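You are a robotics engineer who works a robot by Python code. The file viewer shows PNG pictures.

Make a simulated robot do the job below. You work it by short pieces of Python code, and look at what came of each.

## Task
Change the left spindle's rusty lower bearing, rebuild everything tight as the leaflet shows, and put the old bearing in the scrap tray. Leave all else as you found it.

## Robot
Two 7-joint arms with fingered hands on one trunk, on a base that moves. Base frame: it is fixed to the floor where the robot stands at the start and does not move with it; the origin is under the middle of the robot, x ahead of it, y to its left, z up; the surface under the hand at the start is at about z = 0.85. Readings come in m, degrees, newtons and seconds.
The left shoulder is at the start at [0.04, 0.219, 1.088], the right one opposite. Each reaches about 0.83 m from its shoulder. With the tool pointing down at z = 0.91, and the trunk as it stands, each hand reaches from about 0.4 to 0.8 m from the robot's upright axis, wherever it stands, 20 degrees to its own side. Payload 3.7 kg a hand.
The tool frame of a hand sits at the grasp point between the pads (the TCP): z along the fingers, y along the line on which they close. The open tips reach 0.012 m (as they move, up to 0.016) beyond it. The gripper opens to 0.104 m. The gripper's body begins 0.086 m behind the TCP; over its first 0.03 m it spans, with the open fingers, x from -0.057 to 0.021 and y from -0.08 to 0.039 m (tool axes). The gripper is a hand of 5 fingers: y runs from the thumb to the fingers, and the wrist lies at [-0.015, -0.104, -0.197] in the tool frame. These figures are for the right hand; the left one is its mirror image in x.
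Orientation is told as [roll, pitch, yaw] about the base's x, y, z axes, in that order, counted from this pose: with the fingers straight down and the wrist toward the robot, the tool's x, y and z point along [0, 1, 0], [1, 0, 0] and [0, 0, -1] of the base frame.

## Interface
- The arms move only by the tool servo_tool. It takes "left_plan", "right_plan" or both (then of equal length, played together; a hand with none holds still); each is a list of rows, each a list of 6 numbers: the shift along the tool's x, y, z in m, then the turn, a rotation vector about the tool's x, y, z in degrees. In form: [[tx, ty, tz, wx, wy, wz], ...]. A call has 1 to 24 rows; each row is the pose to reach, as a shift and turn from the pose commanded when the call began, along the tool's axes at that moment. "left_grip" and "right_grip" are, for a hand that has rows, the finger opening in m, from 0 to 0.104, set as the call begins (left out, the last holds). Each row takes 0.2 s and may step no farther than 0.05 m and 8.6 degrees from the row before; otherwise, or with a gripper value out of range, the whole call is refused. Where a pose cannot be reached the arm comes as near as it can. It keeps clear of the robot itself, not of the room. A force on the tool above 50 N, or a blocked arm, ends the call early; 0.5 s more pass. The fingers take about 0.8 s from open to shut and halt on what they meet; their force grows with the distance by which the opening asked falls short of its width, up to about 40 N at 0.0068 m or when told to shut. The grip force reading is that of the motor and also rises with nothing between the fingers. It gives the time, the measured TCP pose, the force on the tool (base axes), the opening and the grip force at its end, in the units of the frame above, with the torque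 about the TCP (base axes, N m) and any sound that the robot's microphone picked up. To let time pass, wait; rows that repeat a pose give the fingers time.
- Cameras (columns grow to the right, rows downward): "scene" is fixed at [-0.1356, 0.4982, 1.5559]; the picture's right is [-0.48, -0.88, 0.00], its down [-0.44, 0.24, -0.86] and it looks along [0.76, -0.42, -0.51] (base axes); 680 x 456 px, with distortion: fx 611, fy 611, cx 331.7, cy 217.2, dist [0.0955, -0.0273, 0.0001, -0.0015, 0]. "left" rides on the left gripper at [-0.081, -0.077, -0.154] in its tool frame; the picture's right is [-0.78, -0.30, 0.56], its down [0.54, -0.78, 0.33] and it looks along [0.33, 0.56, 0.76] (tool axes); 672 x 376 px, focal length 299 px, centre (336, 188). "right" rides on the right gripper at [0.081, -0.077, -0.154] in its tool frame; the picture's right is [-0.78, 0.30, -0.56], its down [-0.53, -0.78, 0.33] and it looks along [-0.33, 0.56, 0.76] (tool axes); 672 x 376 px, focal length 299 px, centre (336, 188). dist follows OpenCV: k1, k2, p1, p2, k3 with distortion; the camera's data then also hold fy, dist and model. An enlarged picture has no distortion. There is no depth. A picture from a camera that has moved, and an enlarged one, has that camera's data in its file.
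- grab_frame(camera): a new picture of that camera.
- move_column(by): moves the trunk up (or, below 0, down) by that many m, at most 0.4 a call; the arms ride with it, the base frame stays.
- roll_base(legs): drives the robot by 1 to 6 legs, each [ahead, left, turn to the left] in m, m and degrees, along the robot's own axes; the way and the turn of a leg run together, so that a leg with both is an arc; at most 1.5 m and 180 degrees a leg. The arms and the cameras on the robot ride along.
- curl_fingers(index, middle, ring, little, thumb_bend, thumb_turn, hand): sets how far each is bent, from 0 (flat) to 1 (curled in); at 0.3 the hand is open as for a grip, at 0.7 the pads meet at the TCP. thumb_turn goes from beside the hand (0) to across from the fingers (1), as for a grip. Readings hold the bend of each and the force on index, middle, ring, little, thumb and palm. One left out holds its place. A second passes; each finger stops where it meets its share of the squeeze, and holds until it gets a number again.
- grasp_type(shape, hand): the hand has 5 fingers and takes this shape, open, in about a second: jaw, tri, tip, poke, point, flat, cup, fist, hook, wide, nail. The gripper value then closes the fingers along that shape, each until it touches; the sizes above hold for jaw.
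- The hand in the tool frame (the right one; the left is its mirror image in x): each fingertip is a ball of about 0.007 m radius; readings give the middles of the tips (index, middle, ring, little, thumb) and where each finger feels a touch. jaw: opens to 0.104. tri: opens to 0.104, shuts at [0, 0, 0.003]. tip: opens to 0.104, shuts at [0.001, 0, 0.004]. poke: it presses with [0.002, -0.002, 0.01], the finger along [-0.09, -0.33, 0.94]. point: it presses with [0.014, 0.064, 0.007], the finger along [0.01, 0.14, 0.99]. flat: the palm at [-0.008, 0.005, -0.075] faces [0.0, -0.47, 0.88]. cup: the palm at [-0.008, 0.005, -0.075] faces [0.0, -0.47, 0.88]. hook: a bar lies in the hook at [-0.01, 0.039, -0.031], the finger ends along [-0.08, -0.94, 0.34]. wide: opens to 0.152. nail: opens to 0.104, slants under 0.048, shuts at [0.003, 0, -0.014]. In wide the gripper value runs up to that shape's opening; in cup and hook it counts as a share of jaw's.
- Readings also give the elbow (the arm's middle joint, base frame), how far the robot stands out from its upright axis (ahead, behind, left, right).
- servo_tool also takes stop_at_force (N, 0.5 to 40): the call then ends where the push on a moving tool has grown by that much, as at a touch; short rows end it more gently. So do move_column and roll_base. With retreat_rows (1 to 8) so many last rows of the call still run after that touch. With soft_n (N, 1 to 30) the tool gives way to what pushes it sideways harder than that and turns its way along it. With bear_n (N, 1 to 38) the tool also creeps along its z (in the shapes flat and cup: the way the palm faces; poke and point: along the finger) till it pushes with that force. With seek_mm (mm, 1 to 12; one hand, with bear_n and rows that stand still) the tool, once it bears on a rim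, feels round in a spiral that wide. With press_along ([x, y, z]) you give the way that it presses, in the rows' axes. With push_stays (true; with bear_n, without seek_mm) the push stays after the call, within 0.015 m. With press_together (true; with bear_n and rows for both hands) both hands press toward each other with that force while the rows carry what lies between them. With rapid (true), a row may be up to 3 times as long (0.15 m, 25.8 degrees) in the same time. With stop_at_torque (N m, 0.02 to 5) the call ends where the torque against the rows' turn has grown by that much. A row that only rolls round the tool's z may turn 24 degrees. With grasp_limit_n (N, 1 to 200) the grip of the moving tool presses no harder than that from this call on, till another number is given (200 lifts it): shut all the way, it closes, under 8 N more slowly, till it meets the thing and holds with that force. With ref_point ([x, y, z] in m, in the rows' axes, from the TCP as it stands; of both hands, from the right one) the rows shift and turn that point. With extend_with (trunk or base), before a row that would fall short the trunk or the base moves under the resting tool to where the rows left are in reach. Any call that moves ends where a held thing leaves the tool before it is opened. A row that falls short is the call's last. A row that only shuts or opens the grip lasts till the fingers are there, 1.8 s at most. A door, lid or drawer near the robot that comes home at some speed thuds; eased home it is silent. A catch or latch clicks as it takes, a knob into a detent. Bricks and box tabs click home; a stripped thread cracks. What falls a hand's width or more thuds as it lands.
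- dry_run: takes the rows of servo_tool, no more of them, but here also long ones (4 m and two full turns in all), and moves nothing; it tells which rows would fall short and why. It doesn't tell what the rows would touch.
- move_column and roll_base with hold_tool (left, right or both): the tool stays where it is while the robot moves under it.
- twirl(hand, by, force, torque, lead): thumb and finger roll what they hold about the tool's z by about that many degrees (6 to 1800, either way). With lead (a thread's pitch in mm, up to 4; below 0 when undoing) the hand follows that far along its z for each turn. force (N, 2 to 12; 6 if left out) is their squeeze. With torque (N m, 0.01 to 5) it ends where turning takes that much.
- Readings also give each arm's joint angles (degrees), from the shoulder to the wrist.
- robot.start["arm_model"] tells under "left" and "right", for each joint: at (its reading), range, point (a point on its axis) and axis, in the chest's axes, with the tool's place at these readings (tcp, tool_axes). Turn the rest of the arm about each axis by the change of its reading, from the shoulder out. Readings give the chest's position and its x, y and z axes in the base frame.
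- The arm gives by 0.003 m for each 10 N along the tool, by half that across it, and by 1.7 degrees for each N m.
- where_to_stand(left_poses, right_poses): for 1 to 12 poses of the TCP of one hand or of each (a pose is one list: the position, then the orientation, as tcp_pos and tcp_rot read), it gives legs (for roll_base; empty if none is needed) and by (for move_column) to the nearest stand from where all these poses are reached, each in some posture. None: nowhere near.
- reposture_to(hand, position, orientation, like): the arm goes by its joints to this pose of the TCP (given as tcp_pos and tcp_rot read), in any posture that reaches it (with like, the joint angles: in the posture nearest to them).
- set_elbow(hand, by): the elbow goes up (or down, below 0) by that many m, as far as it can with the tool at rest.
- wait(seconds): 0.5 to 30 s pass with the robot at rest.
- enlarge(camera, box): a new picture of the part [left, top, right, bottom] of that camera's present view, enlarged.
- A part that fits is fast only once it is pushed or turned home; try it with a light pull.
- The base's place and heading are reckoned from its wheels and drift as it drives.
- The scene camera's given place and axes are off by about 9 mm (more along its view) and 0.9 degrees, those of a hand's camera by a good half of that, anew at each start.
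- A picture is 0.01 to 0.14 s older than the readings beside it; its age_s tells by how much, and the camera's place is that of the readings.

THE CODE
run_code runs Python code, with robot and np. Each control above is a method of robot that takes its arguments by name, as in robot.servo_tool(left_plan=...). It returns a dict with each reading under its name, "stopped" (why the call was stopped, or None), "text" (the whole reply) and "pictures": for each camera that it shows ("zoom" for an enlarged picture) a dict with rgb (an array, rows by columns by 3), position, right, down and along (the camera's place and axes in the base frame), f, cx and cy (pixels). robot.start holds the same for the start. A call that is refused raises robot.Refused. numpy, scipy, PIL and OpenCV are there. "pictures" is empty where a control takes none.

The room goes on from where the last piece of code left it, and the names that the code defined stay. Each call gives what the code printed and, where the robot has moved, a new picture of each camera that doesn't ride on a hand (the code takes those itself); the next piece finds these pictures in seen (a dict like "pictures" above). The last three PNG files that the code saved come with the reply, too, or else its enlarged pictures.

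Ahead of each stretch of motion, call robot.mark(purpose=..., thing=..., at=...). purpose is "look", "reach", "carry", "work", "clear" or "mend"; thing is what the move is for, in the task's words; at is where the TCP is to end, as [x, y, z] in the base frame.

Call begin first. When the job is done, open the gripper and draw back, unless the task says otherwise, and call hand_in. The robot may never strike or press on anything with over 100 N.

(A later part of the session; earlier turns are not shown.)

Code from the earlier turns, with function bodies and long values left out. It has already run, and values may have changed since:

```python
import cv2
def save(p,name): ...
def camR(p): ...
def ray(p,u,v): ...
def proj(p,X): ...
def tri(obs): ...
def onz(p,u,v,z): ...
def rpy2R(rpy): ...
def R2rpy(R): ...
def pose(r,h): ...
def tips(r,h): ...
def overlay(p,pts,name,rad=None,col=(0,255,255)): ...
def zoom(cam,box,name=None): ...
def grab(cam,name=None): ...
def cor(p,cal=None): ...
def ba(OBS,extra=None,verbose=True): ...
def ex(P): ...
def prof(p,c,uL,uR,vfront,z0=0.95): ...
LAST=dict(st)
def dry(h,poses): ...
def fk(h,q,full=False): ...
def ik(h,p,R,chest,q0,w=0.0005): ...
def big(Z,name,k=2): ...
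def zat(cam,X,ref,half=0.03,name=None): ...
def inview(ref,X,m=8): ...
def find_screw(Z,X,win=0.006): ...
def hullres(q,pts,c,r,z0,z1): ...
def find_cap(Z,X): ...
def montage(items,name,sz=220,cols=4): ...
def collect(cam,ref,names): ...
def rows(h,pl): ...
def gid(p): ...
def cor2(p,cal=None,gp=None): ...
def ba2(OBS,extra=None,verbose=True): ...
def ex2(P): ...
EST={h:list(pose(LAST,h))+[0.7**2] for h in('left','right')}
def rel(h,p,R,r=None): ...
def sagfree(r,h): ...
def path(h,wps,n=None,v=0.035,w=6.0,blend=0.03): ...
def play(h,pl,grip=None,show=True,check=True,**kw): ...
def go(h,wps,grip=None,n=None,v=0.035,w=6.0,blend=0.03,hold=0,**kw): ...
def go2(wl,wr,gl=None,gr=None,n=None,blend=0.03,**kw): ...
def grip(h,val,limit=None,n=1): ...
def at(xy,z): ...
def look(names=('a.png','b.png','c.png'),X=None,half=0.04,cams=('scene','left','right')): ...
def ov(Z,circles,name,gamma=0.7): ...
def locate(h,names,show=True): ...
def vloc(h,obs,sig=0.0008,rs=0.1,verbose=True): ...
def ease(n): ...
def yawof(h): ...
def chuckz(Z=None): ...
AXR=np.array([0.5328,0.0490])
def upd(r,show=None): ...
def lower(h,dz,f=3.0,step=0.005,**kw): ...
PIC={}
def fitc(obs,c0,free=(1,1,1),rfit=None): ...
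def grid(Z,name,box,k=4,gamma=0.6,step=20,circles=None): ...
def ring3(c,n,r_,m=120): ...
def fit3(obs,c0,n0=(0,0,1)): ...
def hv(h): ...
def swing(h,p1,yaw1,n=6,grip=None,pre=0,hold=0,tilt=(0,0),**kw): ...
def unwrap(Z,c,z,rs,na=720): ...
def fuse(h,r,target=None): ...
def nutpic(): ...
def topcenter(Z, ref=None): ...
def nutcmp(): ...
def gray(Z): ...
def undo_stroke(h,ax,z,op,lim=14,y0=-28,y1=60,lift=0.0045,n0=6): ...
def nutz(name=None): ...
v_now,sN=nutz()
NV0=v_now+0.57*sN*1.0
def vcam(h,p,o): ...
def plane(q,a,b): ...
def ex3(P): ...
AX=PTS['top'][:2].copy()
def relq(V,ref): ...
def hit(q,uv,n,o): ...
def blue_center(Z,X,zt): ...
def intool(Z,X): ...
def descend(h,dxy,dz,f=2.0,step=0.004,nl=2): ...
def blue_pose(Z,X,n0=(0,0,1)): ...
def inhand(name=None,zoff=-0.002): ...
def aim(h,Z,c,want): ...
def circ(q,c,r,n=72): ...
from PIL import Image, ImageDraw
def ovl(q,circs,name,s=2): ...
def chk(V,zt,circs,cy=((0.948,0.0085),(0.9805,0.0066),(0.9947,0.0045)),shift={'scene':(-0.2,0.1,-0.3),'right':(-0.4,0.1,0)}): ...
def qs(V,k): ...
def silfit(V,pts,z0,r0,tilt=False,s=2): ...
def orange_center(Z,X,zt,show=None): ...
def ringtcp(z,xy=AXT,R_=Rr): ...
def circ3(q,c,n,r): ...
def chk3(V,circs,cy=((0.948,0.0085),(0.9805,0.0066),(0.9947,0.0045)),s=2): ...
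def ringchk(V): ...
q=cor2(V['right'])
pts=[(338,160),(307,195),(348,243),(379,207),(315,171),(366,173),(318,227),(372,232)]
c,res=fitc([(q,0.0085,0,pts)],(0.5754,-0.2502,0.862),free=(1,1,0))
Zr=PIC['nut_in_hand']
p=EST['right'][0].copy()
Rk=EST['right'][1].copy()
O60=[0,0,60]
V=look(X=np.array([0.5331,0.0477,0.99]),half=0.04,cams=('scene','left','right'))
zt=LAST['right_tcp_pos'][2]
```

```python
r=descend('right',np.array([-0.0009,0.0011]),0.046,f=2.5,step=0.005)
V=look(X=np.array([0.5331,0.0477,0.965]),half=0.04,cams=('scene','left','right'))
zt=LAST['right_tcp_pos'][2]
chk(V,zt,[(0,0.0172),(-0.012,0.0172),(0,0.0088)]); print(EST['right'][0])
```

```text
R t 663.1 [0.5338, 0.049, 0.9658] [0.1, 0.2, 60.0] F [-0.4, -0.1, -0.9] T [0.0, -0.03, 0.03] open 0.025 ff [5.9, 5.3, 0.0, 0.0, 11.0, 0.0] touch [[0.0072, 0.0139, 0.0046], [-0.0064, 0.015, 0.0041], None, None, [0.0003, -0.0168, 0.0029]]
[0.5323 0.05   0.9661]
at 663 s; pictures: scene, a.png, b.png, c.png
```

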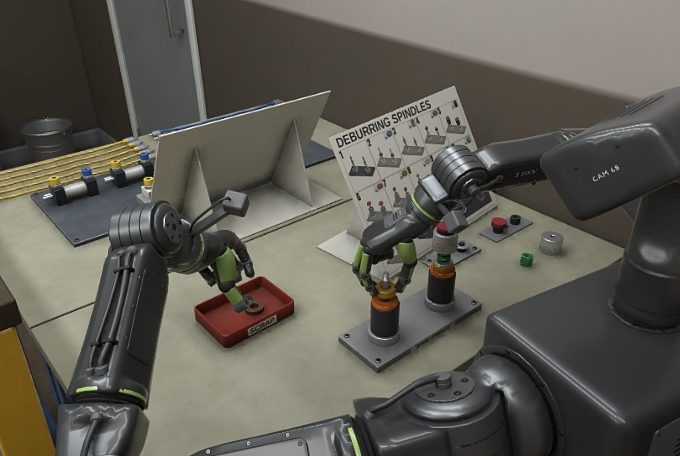

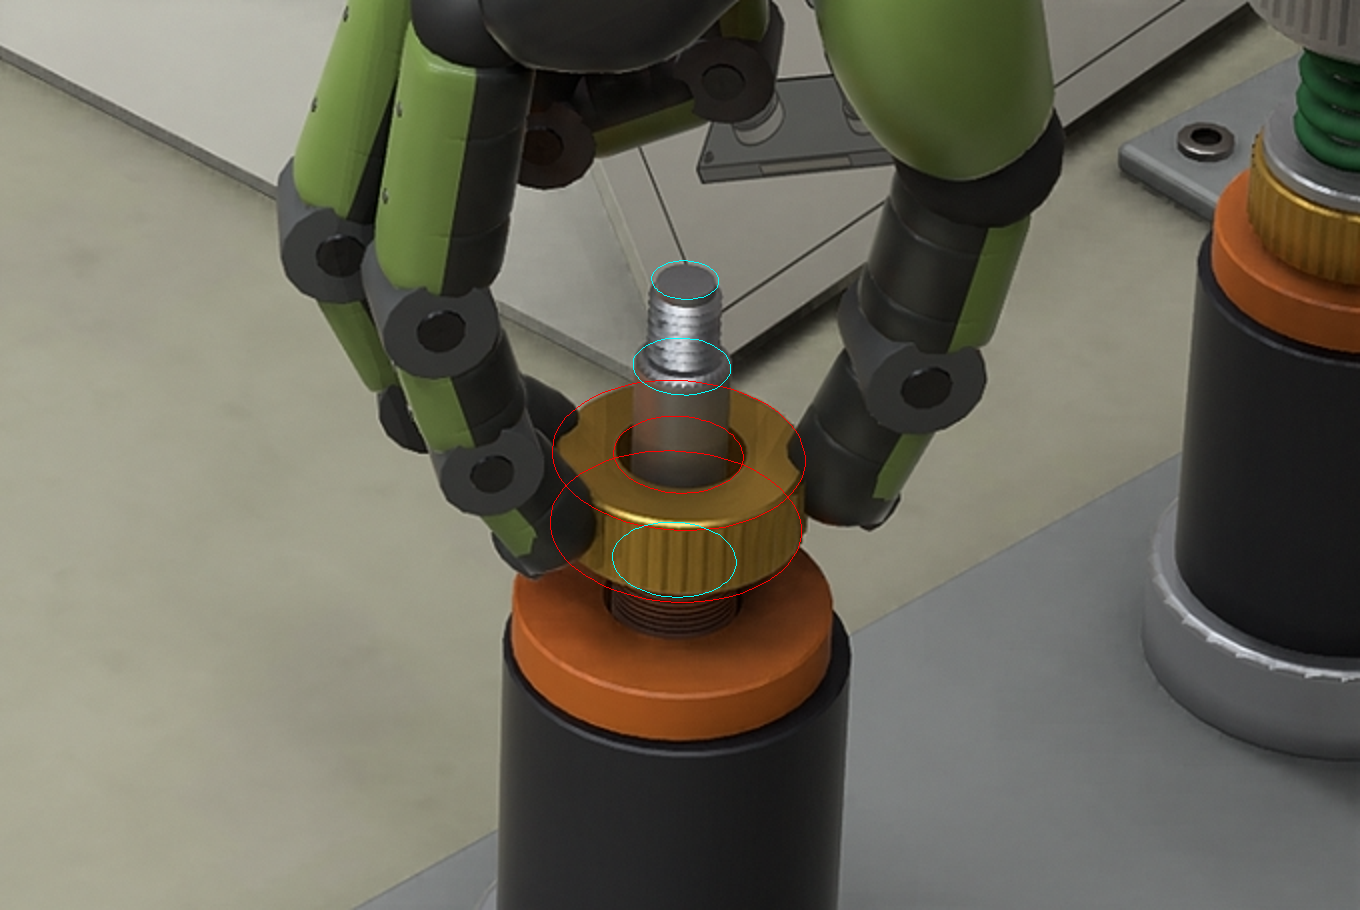

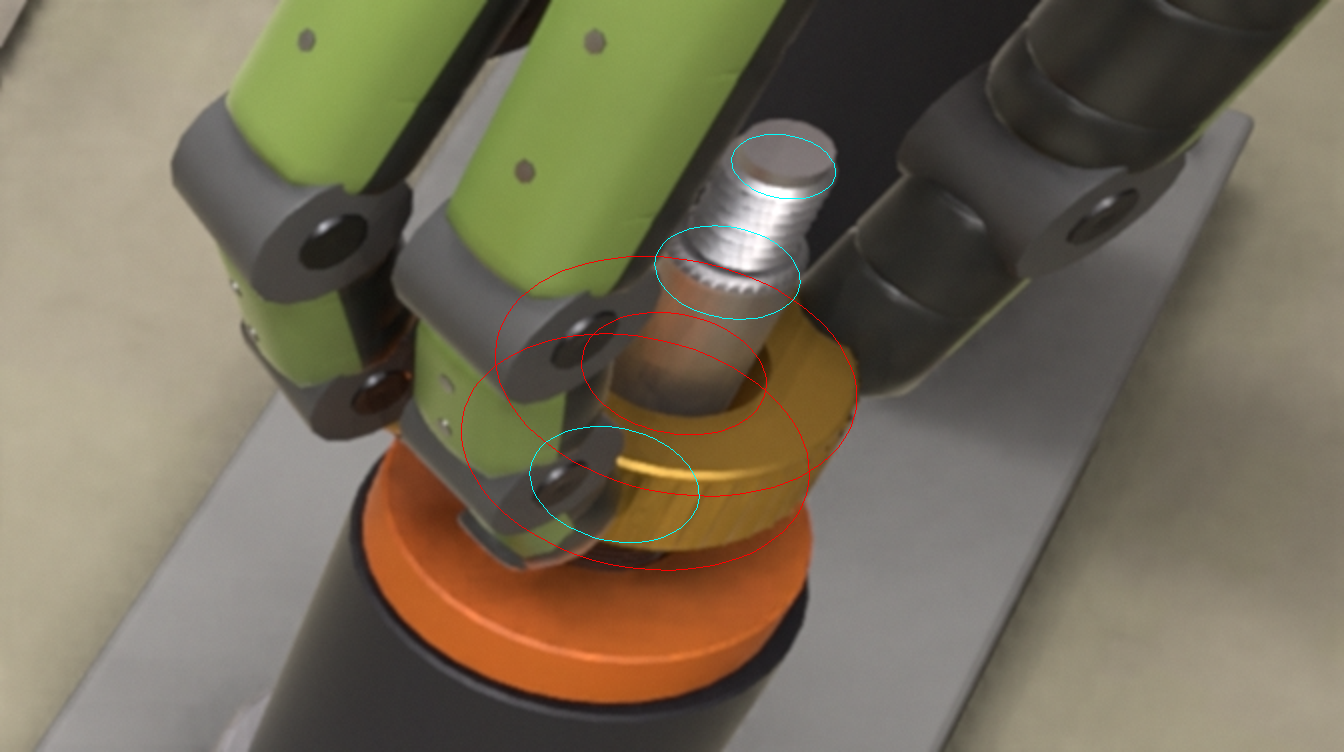

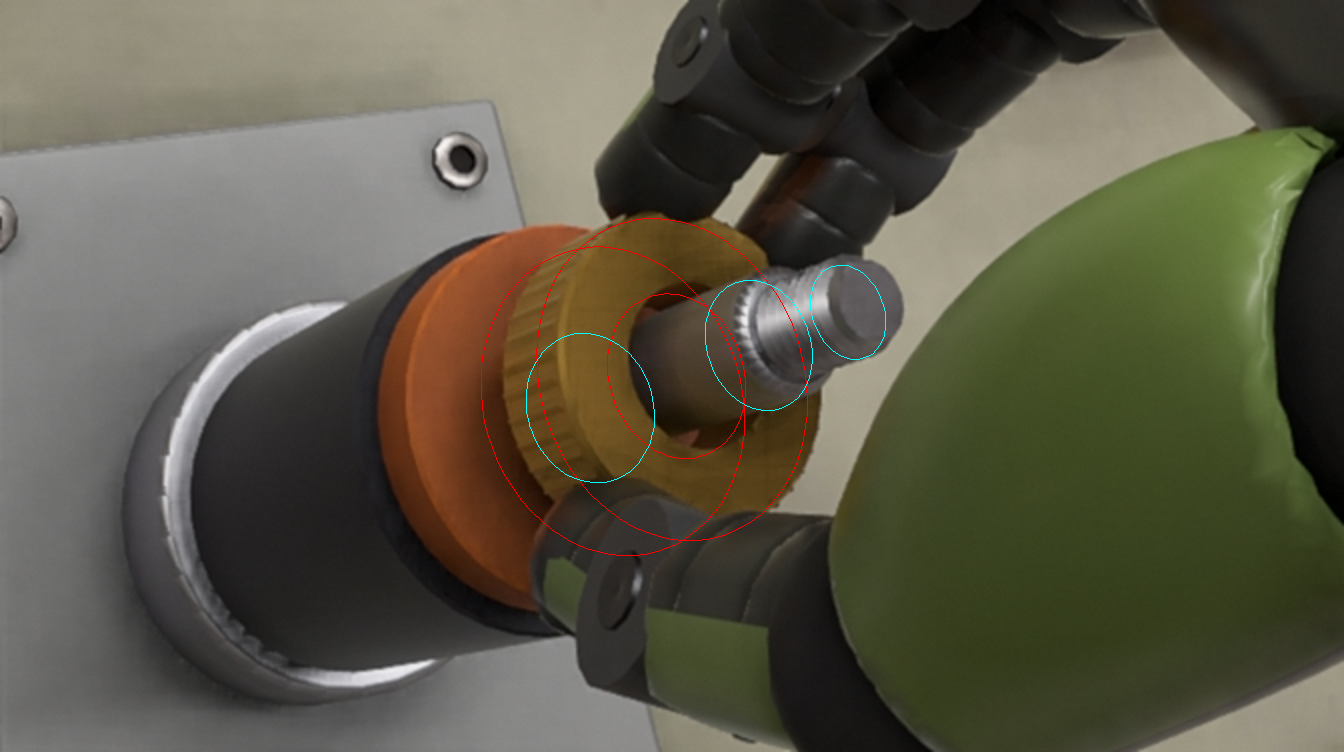

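```python
r=descend('right',np.array([0.0,0.0004]),0.013,f=3.0,step=0.002,nl=1)
print(NV0,sN)
V=look(X=np.array([0.5331,0.0477,0.955]),half=0.04,cams=('scene','left'))
print(nutz()); print(EST['right'][0])
```

```text
R t 664.9 [0.5329, 0.0495, 0.9585] [0.0, 0.2, 60.0] F [0.0, -0.2, 1.2] T [-0.02, 0.03, 0.0] open 0.025 ff [5.6, 5.4, 0.1, 0.0, 11.7, 0.0] touch [[0.0065, 0.0145, 0.0036], [-0.0076, 0.0139, 0.0037], None, None, [0.0011, -0.0175, 0.0032]]
STOPPED: stopped in row 6 (right hand): the force on the tool changed by as much as was asked; the commanded pose now lies on the row's line, as far along as t
269.7357111328506 2.9198862581321237
(np.float64(257.51198409868414), np.float64(2.924525908261728))
[0.5325 0.0502 0.9585]
at 665 s; pictures: scene, a.png, b.png
```

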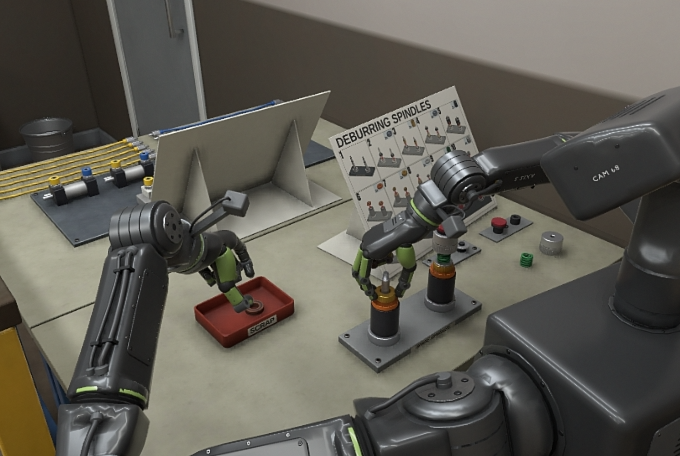

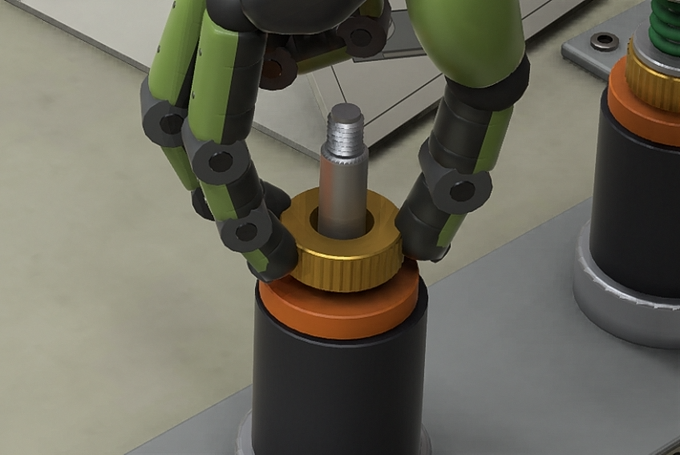

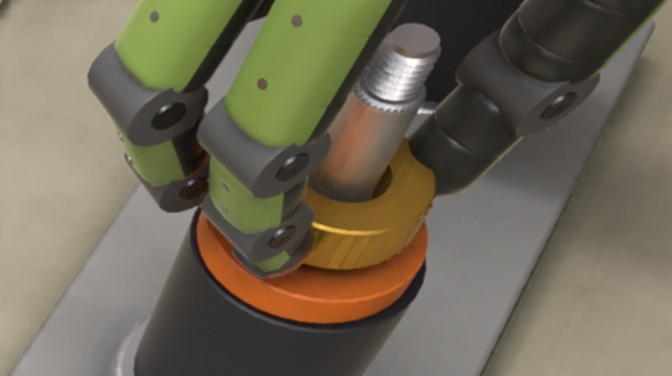

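```python
robot.mark(purpose='work',thing='screw the brass nut down',at=[0.5328,0.049,0.954])
AXN=np.array([0.5327,0.0496])
r=swing('right',at(AXN,0.9572),-28,n=10)
def rise():
    v,s=nutz(); return round(float((NV0-v)/sN),2)
print(rise())
V=look(X=np.array([0.5331,0.0477,0.955]),half=0.04,cams=('scene','left'))
```

```text
R t 667.3 [0.5337, 0.0496, 0.9577] [0.2, -0.4, -27.8] F [0.9, -0.7, 1.3] T [-0.04, -0.03, 0.06] open 0.0265 ff [7.5, 6.3, 0.0, 0.0, 11.3, 0.0] touch [[0.0068, 0.0147, 0.0043], [-0.0061, 0.0148, 0.0041], None, None, [0.0009, -0.0177, 0.0028]]
8.1
at 667 s; pictures: scene, a.png, b.png
```

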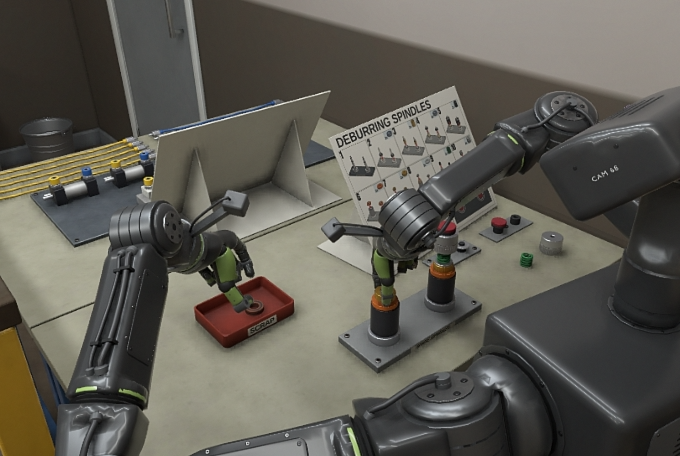

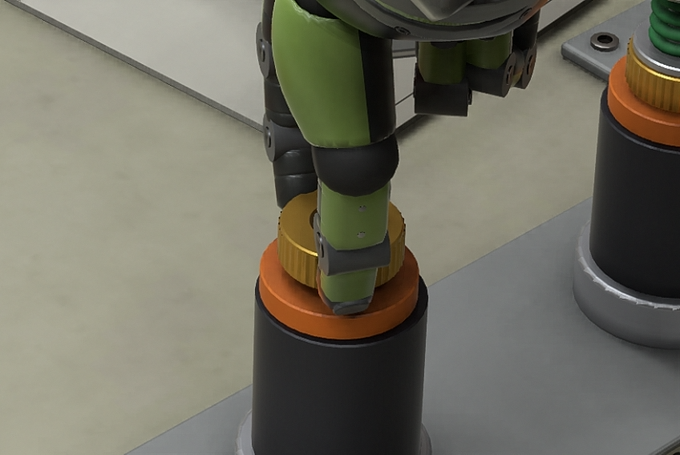

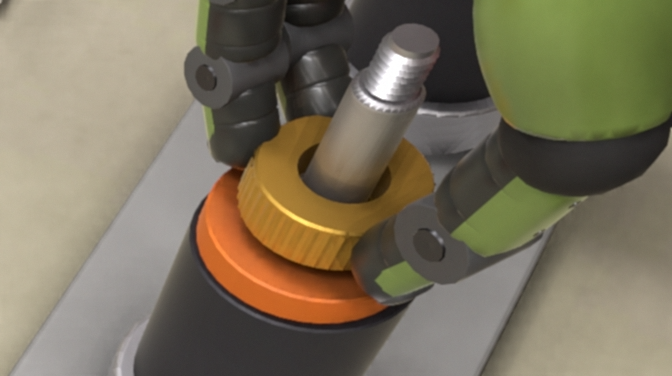

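```python
def back(z,op=0.046,y1=60,ax=None,tilt=(0,0)):
    return swing('right',at(AXN if ax is None else ax,z),y1,n=6,grip=op,pre=1,show=False,tilt=tilt)
def fwd(z,lim=12,y1=-28,ax=None,n=8,pre=2,tilt=(0,0),**kw):
    r=swing('right',at(AXN if ax is None else ax,z),y1,n=n,grip=0.0,pre=pre,grasp_limit_n=lim,show=False,tilt=tilt,**kw); tc=r.get('right_touch')
    print('t',r['time_s'],r['right_tcp_pos'],r['right_tcp_rot'],'F',r['right_wrist_force'],'T',r['right_torque'],'open',r['right_opening'],'touch',tc and (tc[0],tc[1],tc[4])); return r
for i in range(2):
    back(0.9574); print('rise',rise())
    r=fwd(0.9564)
back(0.957); print('rise',rise())
V=look(X=np.array([0.5331,0.0477,0.955]),half=0.04,cams=('scene','left'))
```

```text
rise 3.98
t 674.1 [0.5334, 0.0491, 0.9551] [0.1, -0.3, -28.4] F [3.4, 1.8, 2.6] T [0.02, -0.02, 0.06] open 0.027 touch ([0.0071, 0.0147, 0.0046], [-0.0069, 0.015, 0.0041], [0.0011, -0.0171, 0.0026])
rise 3.69
t 680.7 [0.5325, 0.0488, 0.9548] [-0.2, 0.1, -27.9] F [-1.3, 0.7, -0.8] T [0.03, 0.02, 0.01] open 0.025 touch ([0.0073, 0.0159, 0.0037], [-0.0058, 0.0148, 0.0046], [0.0014, -0.016, 0.0027])
rise 3.44
at 684 s; pictures: scene, a.png, b.png
```

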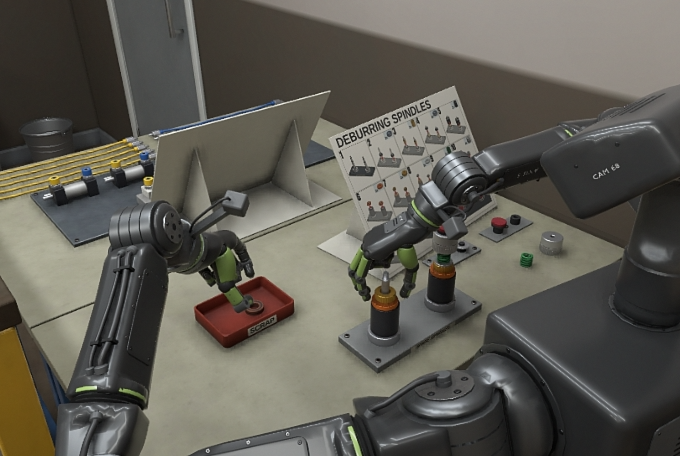

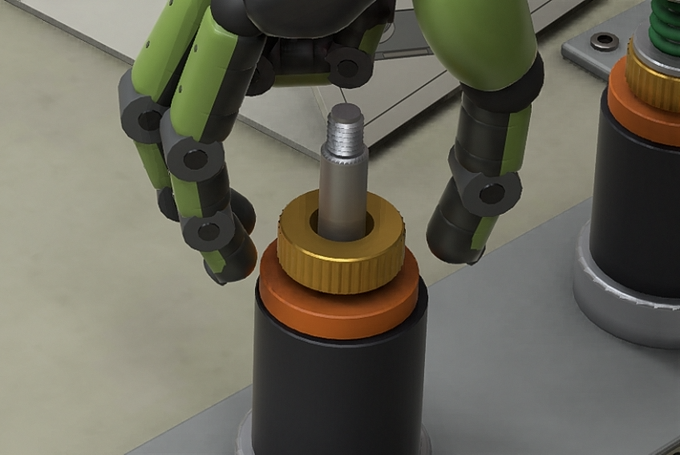

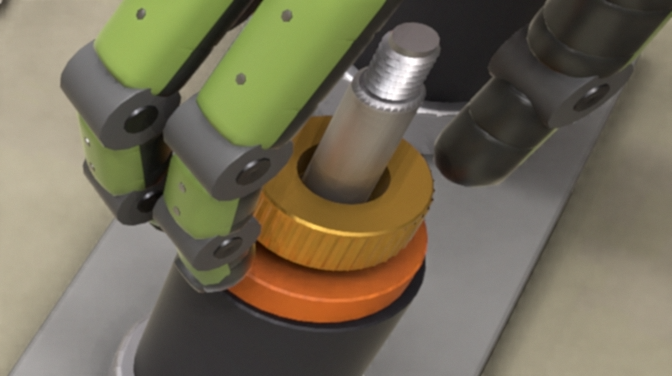

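```python
h_=3.44
for i in range(7):
    r=fwd(0.9535+h_/1000-0.0005,pre=1)
    if abs(r['right_torque'][2])>0.18 or r.get('stopped'): print('torque'); break
    back(0.9535+(h_-0.25)/1000); h_=rise(); print('rise',h_)
    if h_<0.5: break
V=look(X=np.array([0.5331,0.0477,0.955]),half=0.04,cams=('scene','left'))
```

```text
t 687.0 [0.5325, 0.0496, 0.9562] [0.3, 0.2, -28.1] F [-1.3, 2.0, -0.4] T [-0.01, 0.0, 0.05] open 0.0245 touch ([0.0056, 0.0158, 0.004], [-0.007, 0.0163, 0.003], [0.0002, -0.0167, 0.0036])
rise 3.21
t 692.8 [0.5314, 0.0489, 0.956] [-0.3, -0.3, -28.0] F [-1.0, -0.6, -1.2] T [0.02, -0.02, 0.08] open 0.0237 touch ([0.0081, 0.0159, 0.0038], [-0.0066, 0.0153, 0.0037], [0.0002, -0.0162, 0.0026])
rise 2.98
t 698.6 [0.533, 0.0489, 0.9535] [-0.1, 0.0, -28.2] F [-0.7, 2.1, 0.7] T [0.03, -0.02, 0.04] open 0.0251 touch ([0.0071, 0.015, 0.0039], [-0.0077, 0.0149, 0.0034], [0.0006, -0.0175, 0.0036])
rise 2.69
t 704.3 [0.533, 0.0489, 0.9565] [0.0, 0.0, -28.1] F [1.8, 2.1, 0.5] T [-0.04, -0.02, 0.06] open 0.0268 touch ([0.0081, 0.0147, 0.0042], [-0.008, 0.0146, 0.0037], [-0.0009, -0.017, 0.0029])
rise 2.46
t 710.5 [0.5334, 0.0493, 0.9544] [-0.1, -0.1, -28.0] F [-0.7, 0.9, 0.3] T [0.0, 0.0, 0.01] open 0.0276 touch ([0.0066, 0.015, 0.0034], [-0.007, 0.0157, 0.0038], [-0.0007, -0.0176, 0.0017])
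rise 2.24
t 716.2 [0.5333, 0.0486, 0.9554] [0.2, 0.1, -28.2] F [0.7, -1.3, 1.3] T [0.02, 0.01, 0.05] open 0.0264 touch ([0.0062, 0.0144, 0.0046], [-0.0066, 0.0152, 0.0043], [-0.0001, -0.0171, 0.0032])
rise 1.99
t 721.5 [0.5321, 0.049, 0.9556] [0.1, 0.0, -27.9] F [0.4, -1.2, 0.1] T [0.04, -0.02, 0.05] open 0.0257 touch ([0.0056, 0.0159, 0.004], [-0.0081, 0.0148, 0.0042], [0.0014, -0.0165, 0.002])
rise 1.76
at 724 s; pictures: scene, a.png, b.png
```

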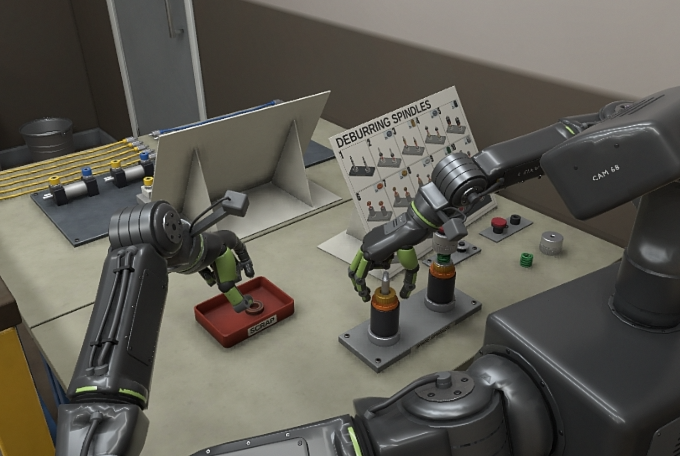

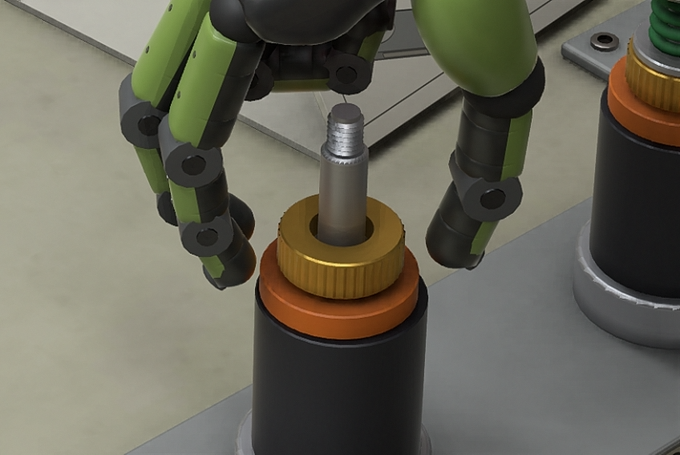

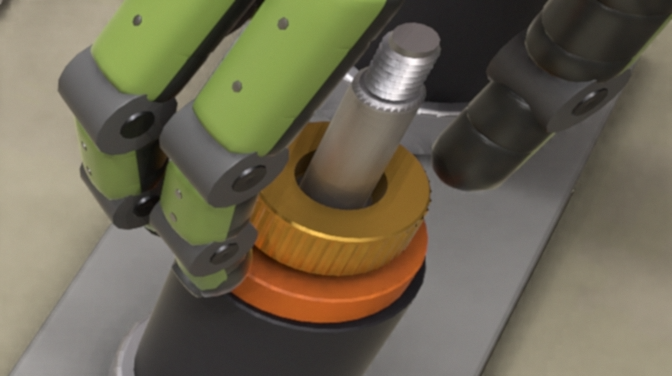

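```python
for i in range(6):
    r=fwd(0.9535+h_/1000-0.0004,pre=1)
    if abs(r['right_torque'][2])>0.18 or r.get('stopped'): print('torque'); break
    back(0.9535+(h_-0.25)/1000); h_=rise(); print('rise',h_)
    if h_<0.4: break
V=look(X=np.array([0.5331,0.0477,0.955]),half=0.04,cams=('scene','left'))
```

```text
t 727.3 [0.5335, 0.0493, 0.9556] [-0.2, -0.1, -28.0] F [0.3, -0.9, 0.1] T [-0.02, -0.01, 0.07] open 0.0235 touch ([0.0065, 0.0152, 0.0048], [-0.0074, 0.014, 0.004], [0.0014, -0.0169, 0.0034])
rise 1.52
t 733.3 [0.533, 0.0499, 0.9553] [-0.3, 0.1, -28.4] F [3.4, 0.7, 1.5] T [0.03, -0.07, 0.07] open 0.0263 touch ([0.0052, 0.0157, 0.0037], [-0.0078, 0.0143, 0.003], [0.0013, -0.0155, 0.0029])
rise 1.26
t 739.0 [0.5335, 0.0497, 0.9526] [0.2, 0.4, -28.0] F [-1.6, 1.1, -0.3] T [-0.02, 0.06, 0.04] open 0.0268 touch ([0.0082, 0.0165, 0.0038], [-0.0082, 0.0152, 0.0025], [0.0009, -0.0159, 0.0031])
rise 1.0
t 744.8 [0.5329, 0.0507, 0.9539] [0.1, -0.1, -28.4] F [3.5, 3.6, 1.3] T [-0.02, -0.02, 0.05] open 0.0259 touch ([0.0079, 0.0149, 0.0048], [-0.0067, 0.0159, 0.0046], [-0.0005, -0.0159, 0.0031])
rise 0.78
t 751.0 [0.5336, 0.0494, 0.9547] [-0.3, 0.0, -28.4] F [2.6, 3.2, -0.2] T [0.01, -0.05, 0.1] open 0.0259 touch ([0.0081, 0.0146, 0.0038], [-0.0081, 0.0161, 0.004], [-0.0005, -0.0152, 0.0028])
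rise 0.55
t 757.0 [0.5335, 0.0492, 0.9536] [0.1, -0.1, -28.3] F [2.1, 2.4, 0.0] T [-0.03, -0.02, 0.03] open 0.0266 touch ([0.0071, 0.0168, 0.0048], [-0.0058, 0.0164, 0.0039], [-0.0001, -0.0155, 0.003])
rise 0.28
at 760 s; pictures: scene, a.png, b.png
```

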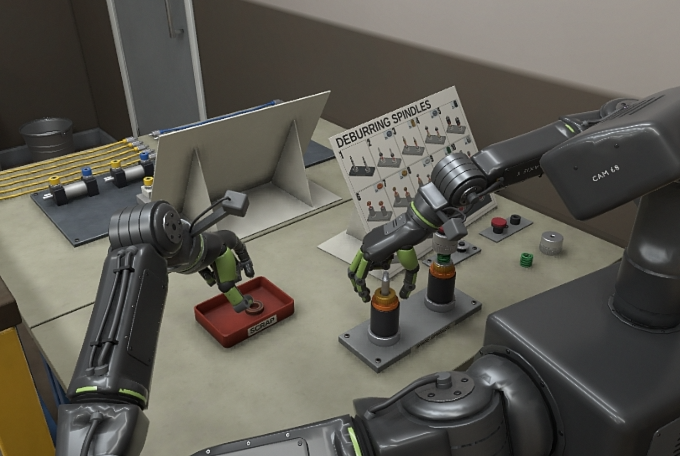

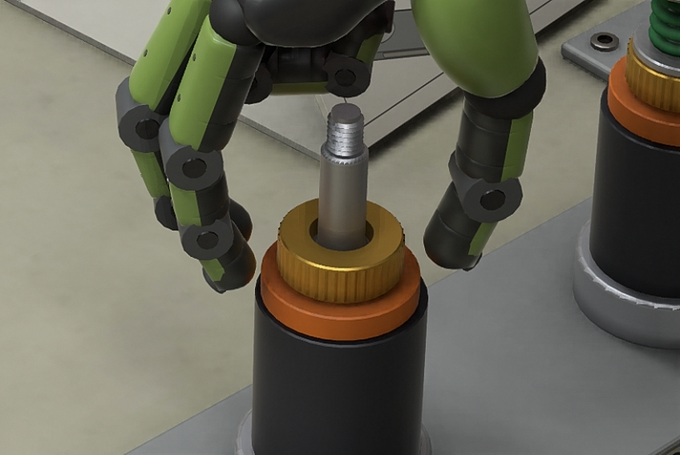

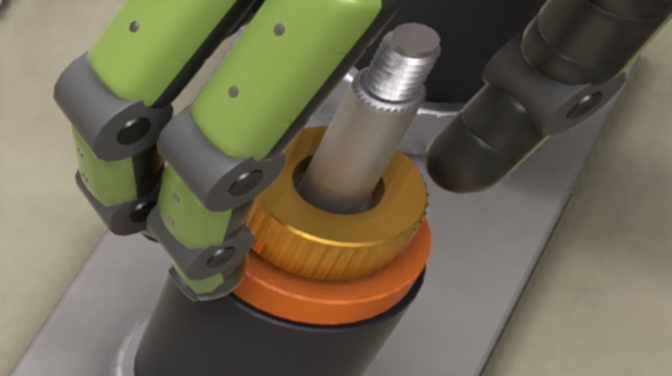

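```python
TP=(0,-3.5)
def turn(y1,z=0.9535,ax=None,step=8.0,tilt=TP,grip=None,**kw):
    y0=yawof('right') if callable(yawof) and yawof.__code__.co_argcount==1 else None
    p0,Ra=EST['right'][:2]; y0=R2rpy(Ra)[2]; n=int(np.ceil(abs(y1-y0)/step-1e-6)); t=at(AXN if ax is None else ax,z)
    pl=[(p0+(t-p0)*(i+1)/n,rpy2R([tilt[0],tilt[1],y0+(y1-y0)*(i+1)/n])) for i in range(n)]
    return play('right',pl,grip,**kw)
AXN=np.array([0.5332,0.0496])
r=play('right',[(at(AXN,0.9535),rpy2R([0,-3.5,60]))])
r=grip('right',0.0,limit=200,n=2)
for y in (28,12,-4):
    r=turn(y)
    if abs(r['right_torque'][2])>0.2: break
V=look(X=np.array([0.5331,0.0477,0.955]),half=0.04,cams=('scene','left'))
```

```text
R t 760.5 [0.5306, 0.0506, 0.9531] [0.2, -3.3, 60.0] F [0.1, 0.4, 0.2] T [-0.04, -0.01, -0.01] open 0.0462 ff [0.0, 0.0, 0.1, 0.0, 0.1, 0.0] touch None
R t 762.0 [0.5304, 0.0503, 0.9532] [0.2, -3.4, 60.1] F [-0.17, 0.34, 0.29] T [-0.08, 0.09, 0.09] open 0.0235 ff [27.0, 26.1, 0.1, 0.0, 38.7, 0.1] touch [[0.002, 0.0159, 0.0027], [-0.0084, 0.0156, 0.0028], None, None, [0.0004, -0.0154, 0.0031]]
  tips [0.0034, 0.0188, 0.0034] [0.0011, -0.0206, 0.0022]
R t 763.3 [0.5317, 0.0522, 0.9533] [0.2, -3.6, 28.2] F [-2.6, 4.4, 0.1] T [0.0, 0.08, 0.11] open 0.0209 ff [26.2, 21.1, 0.0, 0.0, 39.0, 0.0] touch [[0.0022, 0.015, 0.0044], [-0.0079, 0.0152, 0.0035], None, None, [0.0009, -0.0169, 0.0031]]
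R t 764.2 [0.5332, 0.0505, 0.9526] [-0.1, -3.8, 12.3] F [0.4, 2.6, -0.7] T [0.02, 0.05, -0.03] open 0.0179 ff [16.9, 21.3, 0.1, 0.1, 39.3, 0.0] touch [[0.0083, 0.012, 0.0037], [-0.0052, 0.0156, 0.0042], None, None, [-0.0013, -0.0169, 0.0032]]
R t 765.2 [0.5334, 0.0498, 0.9531] [-0.3, -3.4, -4.0] F [-0.5, 2.2, 0.2] T [0.01, -0.02, 0.12] open 0.0167 ff [16.6, 20.2, 0.0, 0.0, 35.9, 0.0] touch [[0.0127, 0.0103, 0.0023], [-0.0055, 0.0145, 0.0042], None, None, [-0.0042, -0.0158, 0.0015]]
at 765 s; pictures: scene, a.png, b.png
```

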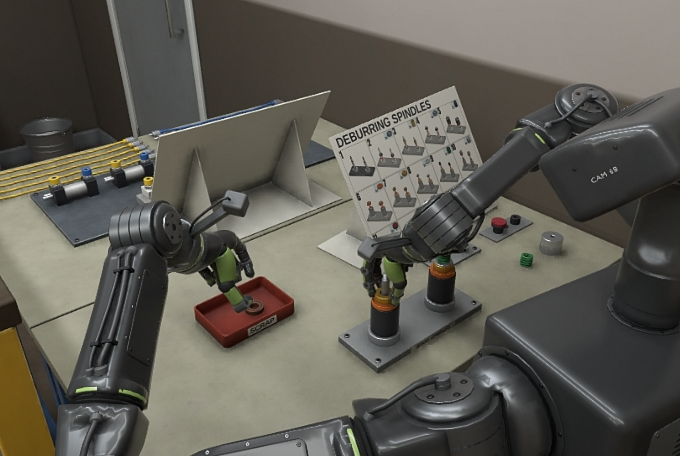

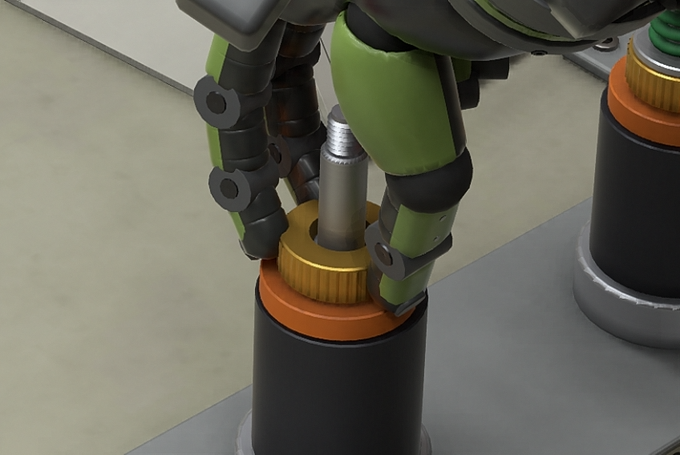

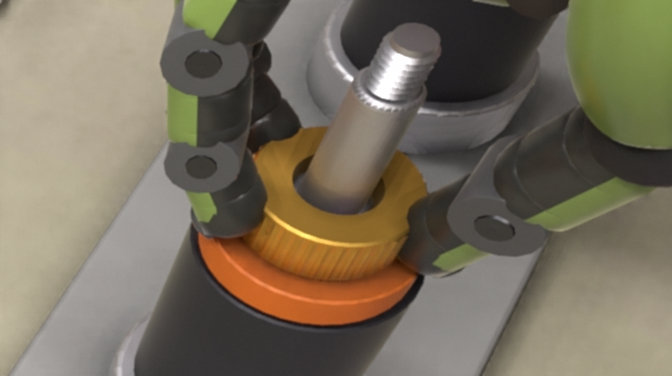

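```python
for y in (-12,-20,-28):
    r=turn(y); print('   tips',r['right_fingertips'][0],r['right_fingertips'][1],r['right_fingertips'][4], r.get('sound'))
    if abs(r['right_torque'][2])>0.48: break
V=look(X=np.array([0.5331,0.0477,0.955]),half=0.04,cams=('scene','left'))
```

```text
R t 766.1 [0.5325, 0.0456, 0.9524] [-0.5, -3.3, -11.6] F [-2.4, -5.4, -0.3] T [0.03, 0.09, 0.28] open 0.0189 ff [23.5, 12.5, 0.0, 0.1, 38.1, 0.1] touch [[0.0059, 0.0161, 0.0038], [-0.0089, 0.01, 0.0037], None, None, [0.0013, -0.017, 0.0023]]
   tips [0.0064, 0.0197, 0.0038] [-0.0123, 0.013, 0.0017] [0.0019, -0.0213, 0.002] None
R t 766.9 [0.5313, 0.0445, 0.9531] [-0.3, -3.5, -20.1] F [-3.8, -7.5, -0.3] T [0.01, 0.02, 0.08] open 0.0176 ff [21.6, 11.2, 0.1, 0.0, 36.7, 0.1] touch [[0.0094, 0.0154, 0.0033], [-0.0096, 0.0093, 0.0026], None, None, [0.0002, -0.0165, 0.0027]]
note: off target by [-1.3 -4.  -0.3] F 8.4
   tips [0.0117, 0.0188, 0.0046] [-0.0134, 0.0119, 0.002] [-0.0013, -0.0203, 0.0022] None
R t 767.6 [0.5314, 0.045, 0.9532] [-1.0, -3.8, -27.9] F [-4.4, -10.9, 0.3] T [-0.09, -0.03, 0.14] open 0.0177 ff [26.1, 24.4, 0.0, 0.0, 36.6, 0.0] touch [[0.0076, 0.0161, 0.0041], [-0.0067, 0.0121, 0.0059], None, None, [-0.0023, -0.0158, 0.0022]]
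   tips [0.009, 0.0188, 0.0042] [-0.0096, 0.0147, 0.0033] [-0.0038, -0.0198, 0.0025] None
at 768 s; pictures: scene, a.png, b.png
```

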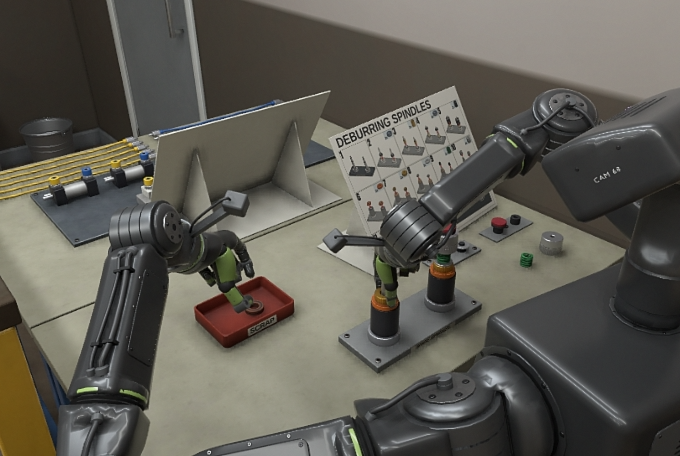

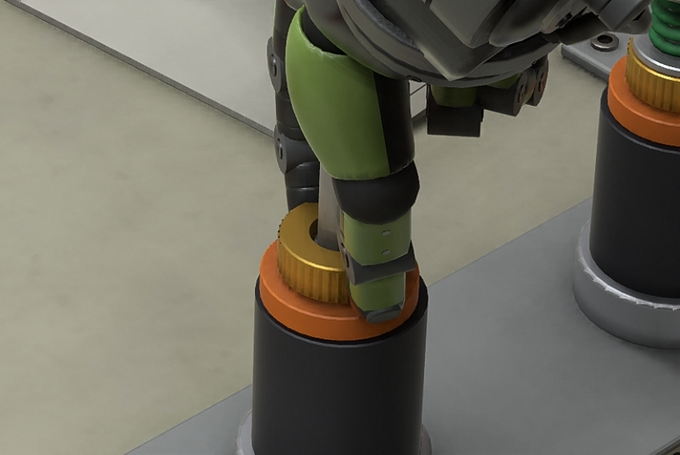

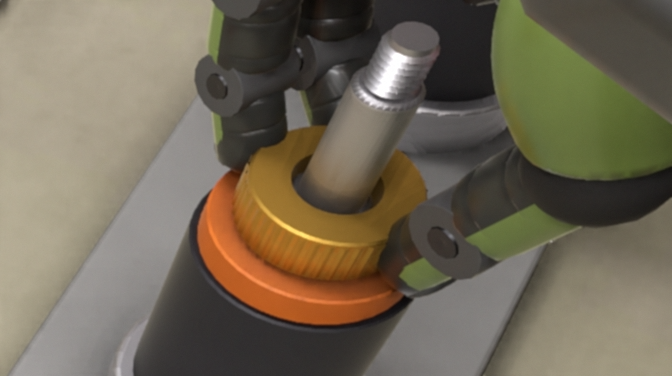

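```python
r=grip('right',0.046)
r=swing('right',at(AXN,0.9540),60,n=6,hold=1); print('rise',rise())
V=look(X=np.array([0.5331,0.0477,0.955]),half=0.04,cams=('scene','left','right')); print(EST['right'][0])
```

```text
R t 769.3 [0.531, 0.046, 0.9531] [-1.0, -3.9, -28.0] F [-1.31, -3.37, 0.32] T [0.01, -0.03, -0.01] open 0.0466 ff [0.0, 0.0, 0.1, 0.0, 0.0, 0.1] touch None
  tips [0.0085, 0.03, 0.0042] [-0.0009, -0.0313, 0.0032]
R t 771.1 [0.5343, 0.0491, 0.9537] [0.1, 0.1, 60.2] F [0.2, 0.2, 0.4] T [0.01, -0.01, 0.0] open 0.0462 ff [0.1, 0.0, 0.0, 0.0, 0.1, 0.1] touch None
rise 0.15
[0.5333 0.0495 0.954 ]
at 771 s; pictures: scene, a.png, b.png, c.png
```

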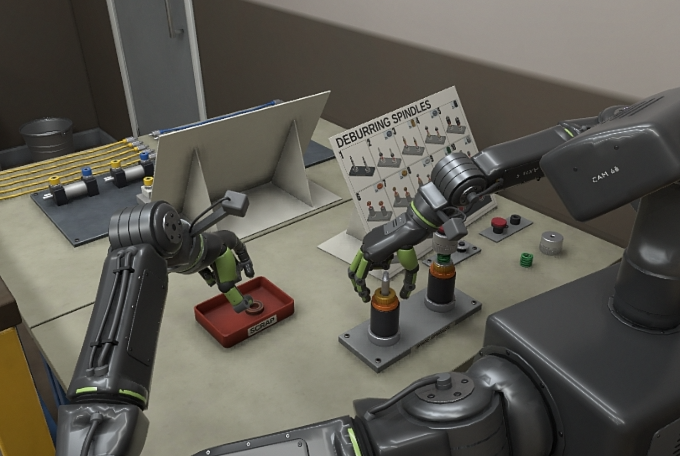

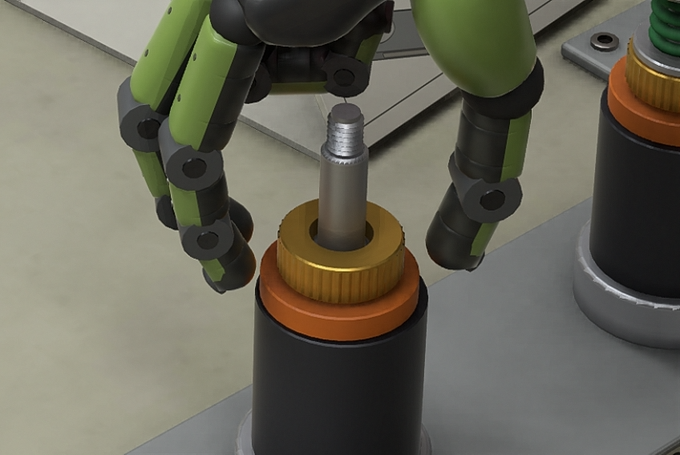

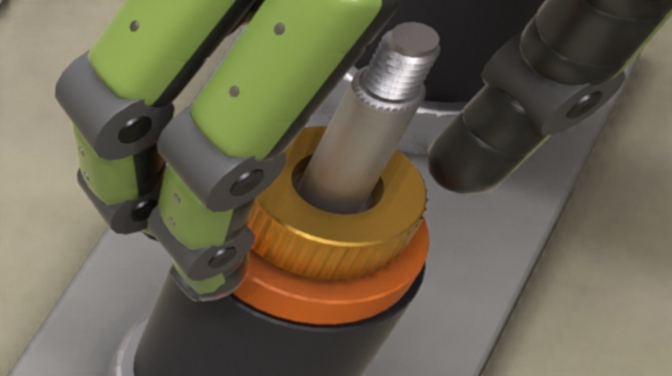

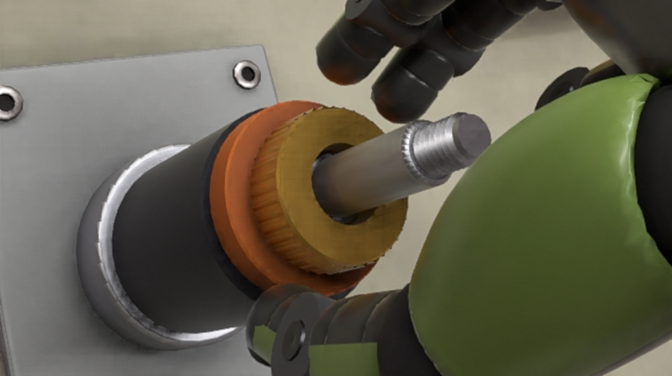

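```python
from scipy.ndimage import map_coordinates, gaussian_filter1d
def unwrap(cam='left',zr=(0.944,0.951),r_=0.0173,Z=None,shift=(0,0,0),a0=30,a1=170):
    if Z is None: Z=zat(cam,np.array([0.5331,0.0477,0.95]),grab(cam),0.03)
    q=dict(cor2(Z)); q['position']=q['position']+np.array(shift); im=np.asarray(Z['rgb']).astype(np.float32)
    A=np.radians(np.arange(a0,a1,0.25)); zs=np.linspace(zr[1],zr[0],24)
    X=np.array([[0.5331+r_*np.cos(a),0.0477+r_*np.sin(a),z] for z in zs for a in A]); uv=proj(q,X)
    out=np.stack([map_coordinates(im[...,c],[uv[:,1],uv[:,0]],order=1).reshape(len(zs),len(A)) for c in range(3)],-1); return out,Z
def topview(cam,Z=None,z=0.9536,shift=(0,0,0),half=0.02,n=400):
    if Z is None: Z=zat(cam,np.array([0.5331,0.0477,z]),grab(cam),0.025)
    q=dict(cor2(Z)); q['position']=q['position']+np.array(shift); im=np.asarray(Z['rgb']).astype(np.float32)
    g=np.linspace(half,-half,n); X=np.array([[0.5331+a,0.0477+b,z] for a in g for b in g]); uv=proj(q,X)
    return np.stack([map_coordinates(im[...,c],[uv[:,1],uv[:,0]],order=1).reshape(n,n) for c in range(3)],-1),Z
U,Z=unwrap('scene',a0=80,a1=220); U2,Z2=unwrap('left')
Image.fromarray(np.clip(np.vstack([np.repeat(U,4,0),np.repeat(U2,4,0)]),0,255).astype(np.uint8)).resize((1120,384)).save('a.png')
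T1,_=topview('right'); T2,_=topview('left'); T3,_=topview('scene')
def enh(T):
    g=T.mean(2); g=cv2.GaussianBlur(g,(0,0),1.5)-cv2.GaussianBlur(g,(0,0),12); return np.clip(128+g*12,0,255)
Image.fromarray(np.hstack([enh(T1),enh(T2),enh(T3)]).astype(np.uint8)).save('b.png')
a=np.asarray(PIC['nut_tight_s']['rgb']); Zs=zat('scene',at(AX,0.955),grab('scene'),0.035)
Image.fromarray(np.hstack([a,np.asarray(Zs['rgb'])]).astype(np.uint8)).save('c.png')
```

```text
at 771 s; pictures: a.png, b.png, c.png
```

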